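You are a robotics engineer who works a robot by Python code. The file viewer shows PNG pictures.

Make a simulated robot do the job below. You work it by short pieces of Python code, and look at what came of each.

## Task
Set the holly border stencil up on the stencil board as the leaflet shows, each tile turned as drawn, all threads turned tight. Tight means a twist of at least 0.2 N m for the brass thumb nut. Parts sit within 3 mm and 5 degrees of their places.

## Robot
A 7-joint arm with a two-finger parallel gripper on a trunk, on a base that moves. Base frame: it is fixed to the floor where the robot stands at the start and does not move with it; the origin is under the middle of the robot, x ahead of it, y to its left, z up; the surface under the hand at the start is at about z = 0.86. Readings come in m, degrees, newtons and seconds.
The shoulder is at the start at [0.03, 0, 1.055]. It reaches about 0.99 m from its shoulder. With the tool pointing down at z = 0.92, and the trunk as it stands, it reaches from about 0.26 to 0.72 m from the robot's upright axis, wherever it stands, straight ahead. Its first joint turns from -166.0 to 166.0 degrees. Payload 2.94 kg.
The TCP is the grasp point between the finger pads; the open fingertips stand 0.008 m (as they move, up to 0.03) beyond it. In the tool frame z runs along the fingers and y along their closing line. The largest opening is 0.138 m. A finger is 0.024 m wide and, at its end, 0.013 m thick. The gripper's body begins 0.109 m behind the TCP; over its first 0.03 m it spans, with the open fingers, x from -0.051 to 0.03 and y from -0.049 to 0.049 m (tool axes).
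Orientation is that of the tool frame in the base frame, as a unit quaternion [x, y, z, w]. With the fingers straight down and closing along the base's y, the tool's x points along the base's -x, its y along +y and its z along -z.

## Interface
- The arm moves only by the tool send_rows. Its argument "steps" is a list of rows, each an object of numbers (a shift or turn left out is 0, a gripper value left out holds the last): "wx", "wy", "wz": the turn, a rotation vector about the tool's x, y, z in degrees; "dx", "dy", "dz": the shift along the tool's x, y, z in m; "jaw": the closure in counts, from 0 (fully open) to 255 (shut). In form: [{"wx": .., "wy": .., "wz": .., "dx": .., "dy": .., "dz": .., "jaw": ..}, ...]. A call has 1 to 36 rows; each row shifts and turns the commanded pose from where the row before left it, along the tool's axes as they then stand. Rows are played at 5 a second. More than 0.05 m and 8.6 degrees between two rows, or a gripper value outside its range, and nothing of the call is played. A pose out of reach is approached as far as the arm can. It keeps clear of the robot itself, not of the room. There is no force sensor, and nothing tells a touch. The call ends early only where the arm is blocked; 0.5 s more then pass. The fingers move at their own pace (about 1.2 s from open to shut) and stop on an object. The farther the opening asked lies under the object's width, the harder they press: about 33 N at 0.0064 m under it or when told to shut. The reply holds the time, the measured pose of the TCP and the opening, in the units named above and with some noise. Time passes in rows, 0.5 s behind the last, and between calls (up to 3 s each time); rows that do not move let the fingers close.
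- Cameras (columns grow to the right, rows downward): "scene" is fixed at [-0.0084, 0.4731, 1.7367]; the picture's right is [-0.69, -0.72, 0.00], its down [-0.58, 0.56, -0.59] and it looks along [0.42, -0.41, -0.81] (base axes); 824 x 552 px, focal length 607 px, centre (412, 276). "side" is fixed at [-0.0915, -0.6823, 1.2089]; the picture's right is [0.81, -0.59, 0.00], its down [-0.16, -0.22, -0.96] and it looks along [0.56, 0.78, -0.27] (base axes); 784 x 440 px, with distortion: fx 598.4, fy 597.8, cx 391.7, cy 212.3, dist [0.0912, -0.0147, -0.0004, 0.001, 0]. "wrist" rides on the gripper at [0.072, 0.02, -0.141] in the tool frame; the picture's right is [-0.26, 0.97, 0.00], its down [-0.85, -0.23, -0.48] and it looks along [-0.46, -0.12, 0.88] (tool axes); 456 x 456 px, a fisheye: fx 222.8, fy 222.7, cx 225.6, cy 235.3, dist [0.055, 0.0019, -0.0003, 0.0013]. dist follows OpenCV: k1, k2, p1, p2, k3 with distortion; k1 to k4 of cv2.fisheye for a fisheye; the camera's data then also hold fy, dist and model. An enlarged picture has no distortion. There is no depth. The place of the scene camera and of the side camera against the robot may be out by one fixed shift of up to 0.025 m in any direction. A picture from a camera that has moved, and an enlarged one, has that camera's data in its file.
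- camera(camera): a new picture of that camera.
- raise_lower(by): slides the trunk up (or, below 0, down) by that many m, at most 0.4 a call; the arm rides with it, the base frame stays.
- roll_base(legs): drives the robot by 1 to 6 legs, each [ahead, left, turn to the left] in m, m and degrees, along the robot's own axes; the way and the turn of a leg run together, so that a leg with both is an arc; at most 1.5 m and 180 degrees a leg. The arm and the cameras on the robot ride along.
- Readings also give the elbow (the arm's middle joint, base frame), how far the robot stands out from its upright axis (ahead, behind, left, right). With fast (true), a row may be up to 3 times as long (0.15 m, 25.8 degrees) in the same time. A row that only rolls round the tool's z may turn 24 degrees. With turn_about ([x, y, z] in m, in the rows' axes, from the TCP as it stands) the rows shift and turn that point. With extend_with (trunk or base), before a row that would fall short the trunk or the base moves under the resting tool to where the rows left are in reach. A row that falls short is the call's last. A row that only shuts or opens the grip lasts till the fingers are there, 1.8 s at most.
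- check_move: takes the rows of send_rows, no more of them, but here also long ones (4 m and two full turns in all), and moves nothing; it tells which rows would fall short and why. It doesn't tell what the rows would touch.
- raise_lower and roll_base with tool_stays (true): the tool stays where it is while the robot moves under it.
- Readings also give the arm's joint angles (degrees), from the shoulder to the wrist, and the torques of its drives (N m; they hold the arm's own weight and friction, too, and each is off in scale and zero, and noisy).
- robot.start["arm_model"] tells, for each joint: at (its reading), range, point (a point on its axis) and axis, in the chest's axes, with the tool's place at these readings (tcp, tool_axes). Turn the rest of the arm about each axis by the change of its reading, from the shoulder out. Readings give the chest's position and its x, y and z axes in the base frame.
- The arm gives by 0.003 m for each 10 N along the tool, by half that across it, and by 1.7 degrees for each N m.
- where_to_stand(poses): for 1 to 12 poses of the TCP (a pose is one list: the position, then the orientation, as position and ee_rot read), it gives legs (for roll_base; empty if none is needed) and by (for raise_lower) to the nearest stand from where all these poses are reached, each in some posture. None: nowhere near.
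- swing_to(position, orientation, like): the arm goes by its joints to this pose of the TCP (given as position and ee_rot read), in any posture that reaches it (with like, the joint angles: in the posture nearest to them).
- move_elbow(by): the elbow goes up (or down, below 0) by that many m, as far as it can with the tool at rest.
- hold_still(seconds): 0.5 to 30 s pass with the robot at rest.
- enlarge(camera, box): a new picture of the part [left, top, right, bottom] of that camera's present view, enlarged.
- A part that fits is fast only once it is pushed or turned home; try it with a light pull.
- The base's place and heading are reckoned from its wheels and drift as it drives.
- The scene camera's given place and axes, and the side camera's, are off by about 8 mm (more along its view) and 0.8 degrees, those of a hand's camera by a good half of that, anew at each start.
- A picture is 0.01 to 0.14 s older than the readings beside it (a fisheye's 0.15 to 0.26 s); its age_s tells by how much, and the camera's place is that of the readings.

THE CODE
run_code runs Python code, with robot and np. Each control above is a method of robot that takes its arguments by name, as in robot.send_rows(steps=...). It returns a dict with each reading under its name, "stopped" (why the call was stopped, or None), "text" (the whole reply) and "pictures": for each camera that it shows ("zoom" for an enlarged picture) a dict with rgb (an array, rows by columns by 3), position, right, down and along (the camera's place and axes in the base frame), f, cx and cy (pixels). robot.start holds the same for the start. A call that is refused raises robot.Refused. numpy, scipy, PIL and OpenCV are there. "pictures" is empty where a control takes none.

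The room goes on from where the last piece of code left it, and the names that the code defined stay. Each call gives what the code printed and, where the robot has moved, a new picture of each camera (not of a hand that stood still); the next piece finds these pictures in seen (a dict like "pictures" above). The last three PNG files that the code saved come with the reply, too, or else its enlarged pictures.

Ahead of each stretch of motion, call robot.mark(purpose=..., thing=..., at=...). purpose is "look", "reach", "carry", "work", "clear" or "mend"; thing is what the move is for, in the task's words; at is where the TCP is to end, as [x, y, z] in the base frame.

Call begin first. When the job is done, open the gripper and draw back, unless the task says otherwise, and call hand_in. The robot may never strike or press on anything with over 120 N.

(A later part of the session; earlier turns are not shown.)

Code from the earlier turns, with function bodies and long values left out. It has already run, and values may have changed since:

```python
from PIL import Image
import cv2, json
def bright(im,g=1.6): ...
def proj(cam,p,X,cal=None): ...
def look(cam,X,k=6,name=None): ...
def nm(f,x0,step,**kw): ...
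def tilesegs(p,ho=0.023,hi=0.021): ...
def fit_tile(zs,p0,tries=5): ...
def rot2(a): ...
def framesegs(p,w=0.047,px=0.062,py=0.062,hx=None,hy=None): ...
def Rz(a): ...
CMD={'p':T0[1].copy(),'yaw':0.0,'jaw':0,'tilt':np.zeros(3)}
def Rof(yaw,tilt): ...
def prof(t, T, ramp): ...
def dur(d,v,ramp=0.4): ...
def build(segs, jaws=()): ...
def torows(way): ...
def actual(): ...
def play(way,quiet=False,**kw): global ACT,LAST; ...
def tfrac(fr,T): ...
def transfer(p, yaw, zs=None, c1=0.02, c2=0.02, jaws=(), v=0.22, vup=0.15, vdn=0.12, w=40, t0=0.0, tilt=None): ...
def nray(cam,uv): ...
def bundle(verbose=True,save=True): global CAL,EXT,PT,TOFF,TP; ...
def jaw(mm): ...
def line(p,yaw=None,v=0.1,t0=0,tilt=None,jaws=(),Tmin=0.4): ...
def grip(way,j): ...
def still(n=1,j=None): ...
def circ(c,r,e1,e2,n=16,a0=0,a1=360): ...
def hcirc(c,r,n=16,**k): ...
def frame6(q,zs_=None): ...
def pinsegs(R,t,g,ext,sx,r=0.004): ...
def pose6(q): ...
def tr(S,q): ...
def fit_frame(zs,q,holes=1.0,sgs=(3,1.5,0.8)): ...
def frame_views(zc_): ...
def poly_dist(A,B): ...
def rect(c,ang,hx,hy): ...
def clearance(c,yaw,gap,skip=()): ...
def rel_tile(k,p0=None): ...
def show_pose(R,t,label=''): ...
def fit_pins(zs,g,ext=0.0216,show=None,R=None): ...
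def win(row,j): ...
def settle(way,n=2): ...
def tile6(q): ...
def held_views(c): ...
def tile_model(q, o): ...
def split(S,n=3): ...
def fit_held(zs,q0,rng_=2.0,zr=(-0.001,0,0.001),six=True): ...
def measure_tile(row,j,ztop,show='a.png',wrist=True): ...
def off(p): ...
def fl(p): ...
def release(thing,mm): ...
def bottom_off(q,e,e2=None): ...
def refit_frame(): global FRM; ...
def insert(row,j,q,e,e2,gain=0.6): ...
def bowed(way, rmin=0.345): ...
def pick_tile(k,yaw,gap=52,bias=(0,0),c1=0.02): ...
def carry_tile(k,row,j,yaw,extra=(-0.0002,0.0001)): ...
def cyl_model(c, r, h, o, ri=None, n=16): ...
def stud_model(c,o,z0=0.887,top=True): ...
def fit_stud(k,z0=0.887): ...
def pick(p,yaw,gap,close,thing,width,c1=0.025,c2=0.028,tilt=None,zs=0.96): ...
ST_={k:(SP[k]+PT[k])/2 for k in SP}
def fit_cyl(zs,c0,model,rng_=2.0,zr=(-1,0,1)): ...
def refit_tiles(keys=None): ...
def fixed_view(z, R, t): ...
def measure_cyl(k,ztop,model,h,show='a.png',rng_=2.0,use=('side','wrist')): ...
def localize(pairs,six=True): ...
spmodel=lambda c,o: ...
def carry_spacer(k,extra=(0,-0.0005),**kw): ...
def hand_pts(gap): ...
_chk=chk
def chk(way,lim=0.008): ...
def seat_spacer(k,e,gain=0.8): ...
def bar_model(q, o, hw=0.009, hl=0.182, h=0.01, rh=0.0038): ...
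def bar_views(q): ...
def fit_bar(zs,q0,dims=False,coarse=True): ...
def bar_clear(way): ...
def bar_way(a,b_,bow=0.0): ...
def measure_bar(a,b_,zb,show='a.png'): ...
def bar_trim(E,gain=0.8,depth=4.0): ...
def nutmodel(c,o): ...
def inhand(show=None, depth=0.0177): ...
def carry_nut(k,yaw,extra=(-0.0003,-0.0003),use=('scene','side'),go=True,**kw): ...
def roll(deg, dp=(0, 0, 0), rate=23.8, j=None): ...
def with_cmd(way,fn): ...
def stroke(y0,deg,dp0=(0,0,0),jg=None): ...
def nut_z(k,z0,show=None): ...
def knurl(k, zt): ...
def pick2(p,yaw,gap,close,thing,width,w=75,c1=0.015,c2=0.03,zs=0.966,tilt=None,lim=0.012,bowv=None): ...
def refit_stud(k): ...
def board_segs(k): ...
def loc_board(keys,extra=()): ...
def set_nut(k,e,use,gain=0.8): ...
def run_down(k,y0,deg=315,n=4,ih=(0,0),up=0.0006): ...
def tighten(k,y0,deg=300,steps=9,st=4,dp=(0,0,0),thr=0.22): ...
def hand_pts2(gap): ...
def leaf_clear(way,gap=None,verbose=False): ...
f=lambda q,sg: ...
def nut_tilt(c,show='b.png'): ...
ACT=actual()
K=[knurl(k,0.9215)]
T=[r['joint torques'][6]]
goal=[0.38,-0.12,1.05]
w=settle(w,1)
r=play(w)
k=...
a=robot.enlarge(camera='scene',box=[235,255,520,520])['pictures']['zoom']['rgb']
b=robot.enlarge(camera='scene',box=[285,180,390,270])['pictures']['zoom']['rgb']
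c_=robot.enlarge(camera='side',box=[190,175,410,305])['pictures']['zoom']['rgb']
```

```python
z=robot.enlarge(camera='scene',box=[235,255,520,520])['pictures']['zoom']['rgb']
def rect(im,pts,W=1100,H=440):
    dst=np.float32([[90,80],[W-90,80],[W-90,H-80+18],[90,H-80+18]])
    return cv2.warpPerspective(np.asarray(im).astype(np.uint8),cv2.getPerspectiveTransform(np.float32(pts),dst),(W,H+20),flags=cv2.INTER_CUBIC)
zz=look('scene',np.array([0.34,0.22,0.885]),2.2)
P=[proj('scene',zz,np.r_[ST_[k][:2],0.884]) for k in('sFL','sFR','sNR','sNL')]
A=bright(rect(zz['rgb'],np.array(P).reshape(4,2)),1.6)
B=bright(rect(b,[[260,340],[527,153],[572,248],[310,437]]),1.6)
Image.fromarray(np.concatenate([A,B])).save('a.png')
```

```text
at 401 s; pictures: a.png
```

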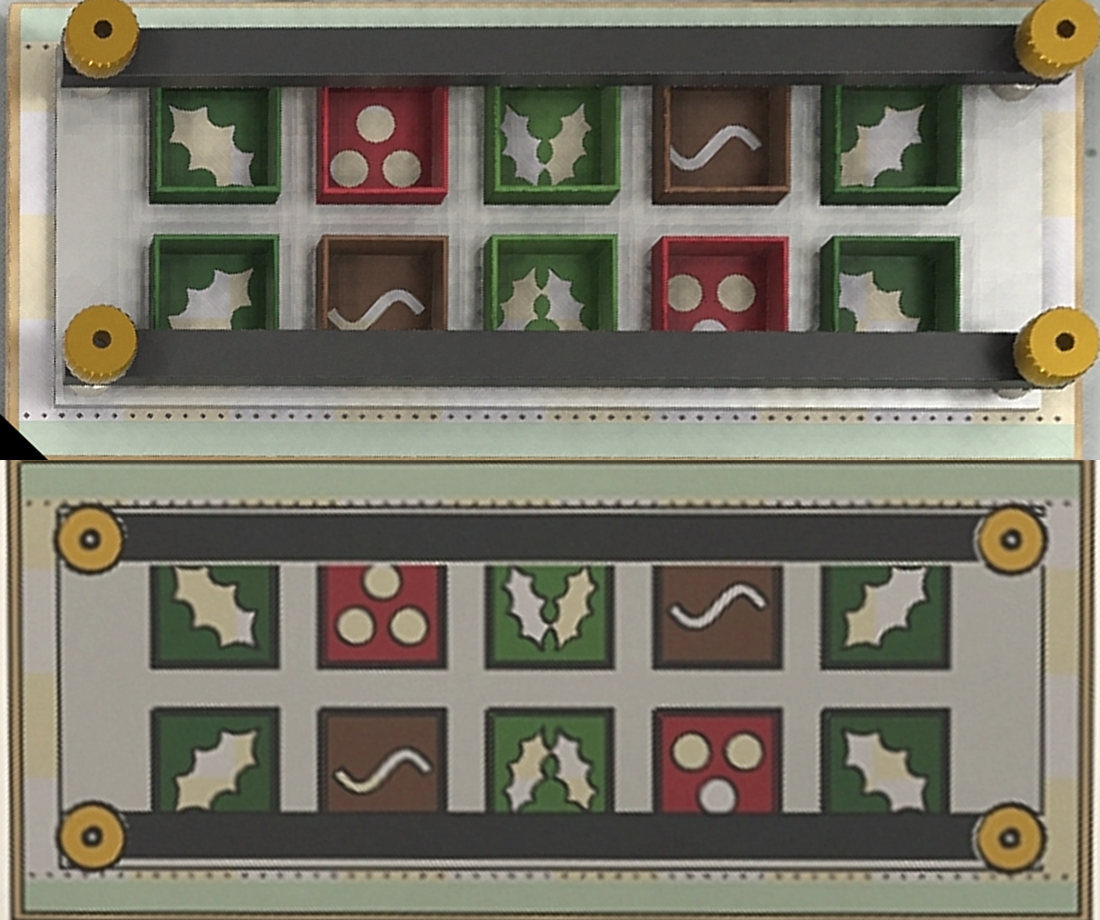

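Request:
hand_in()

```text
Handed in.
```

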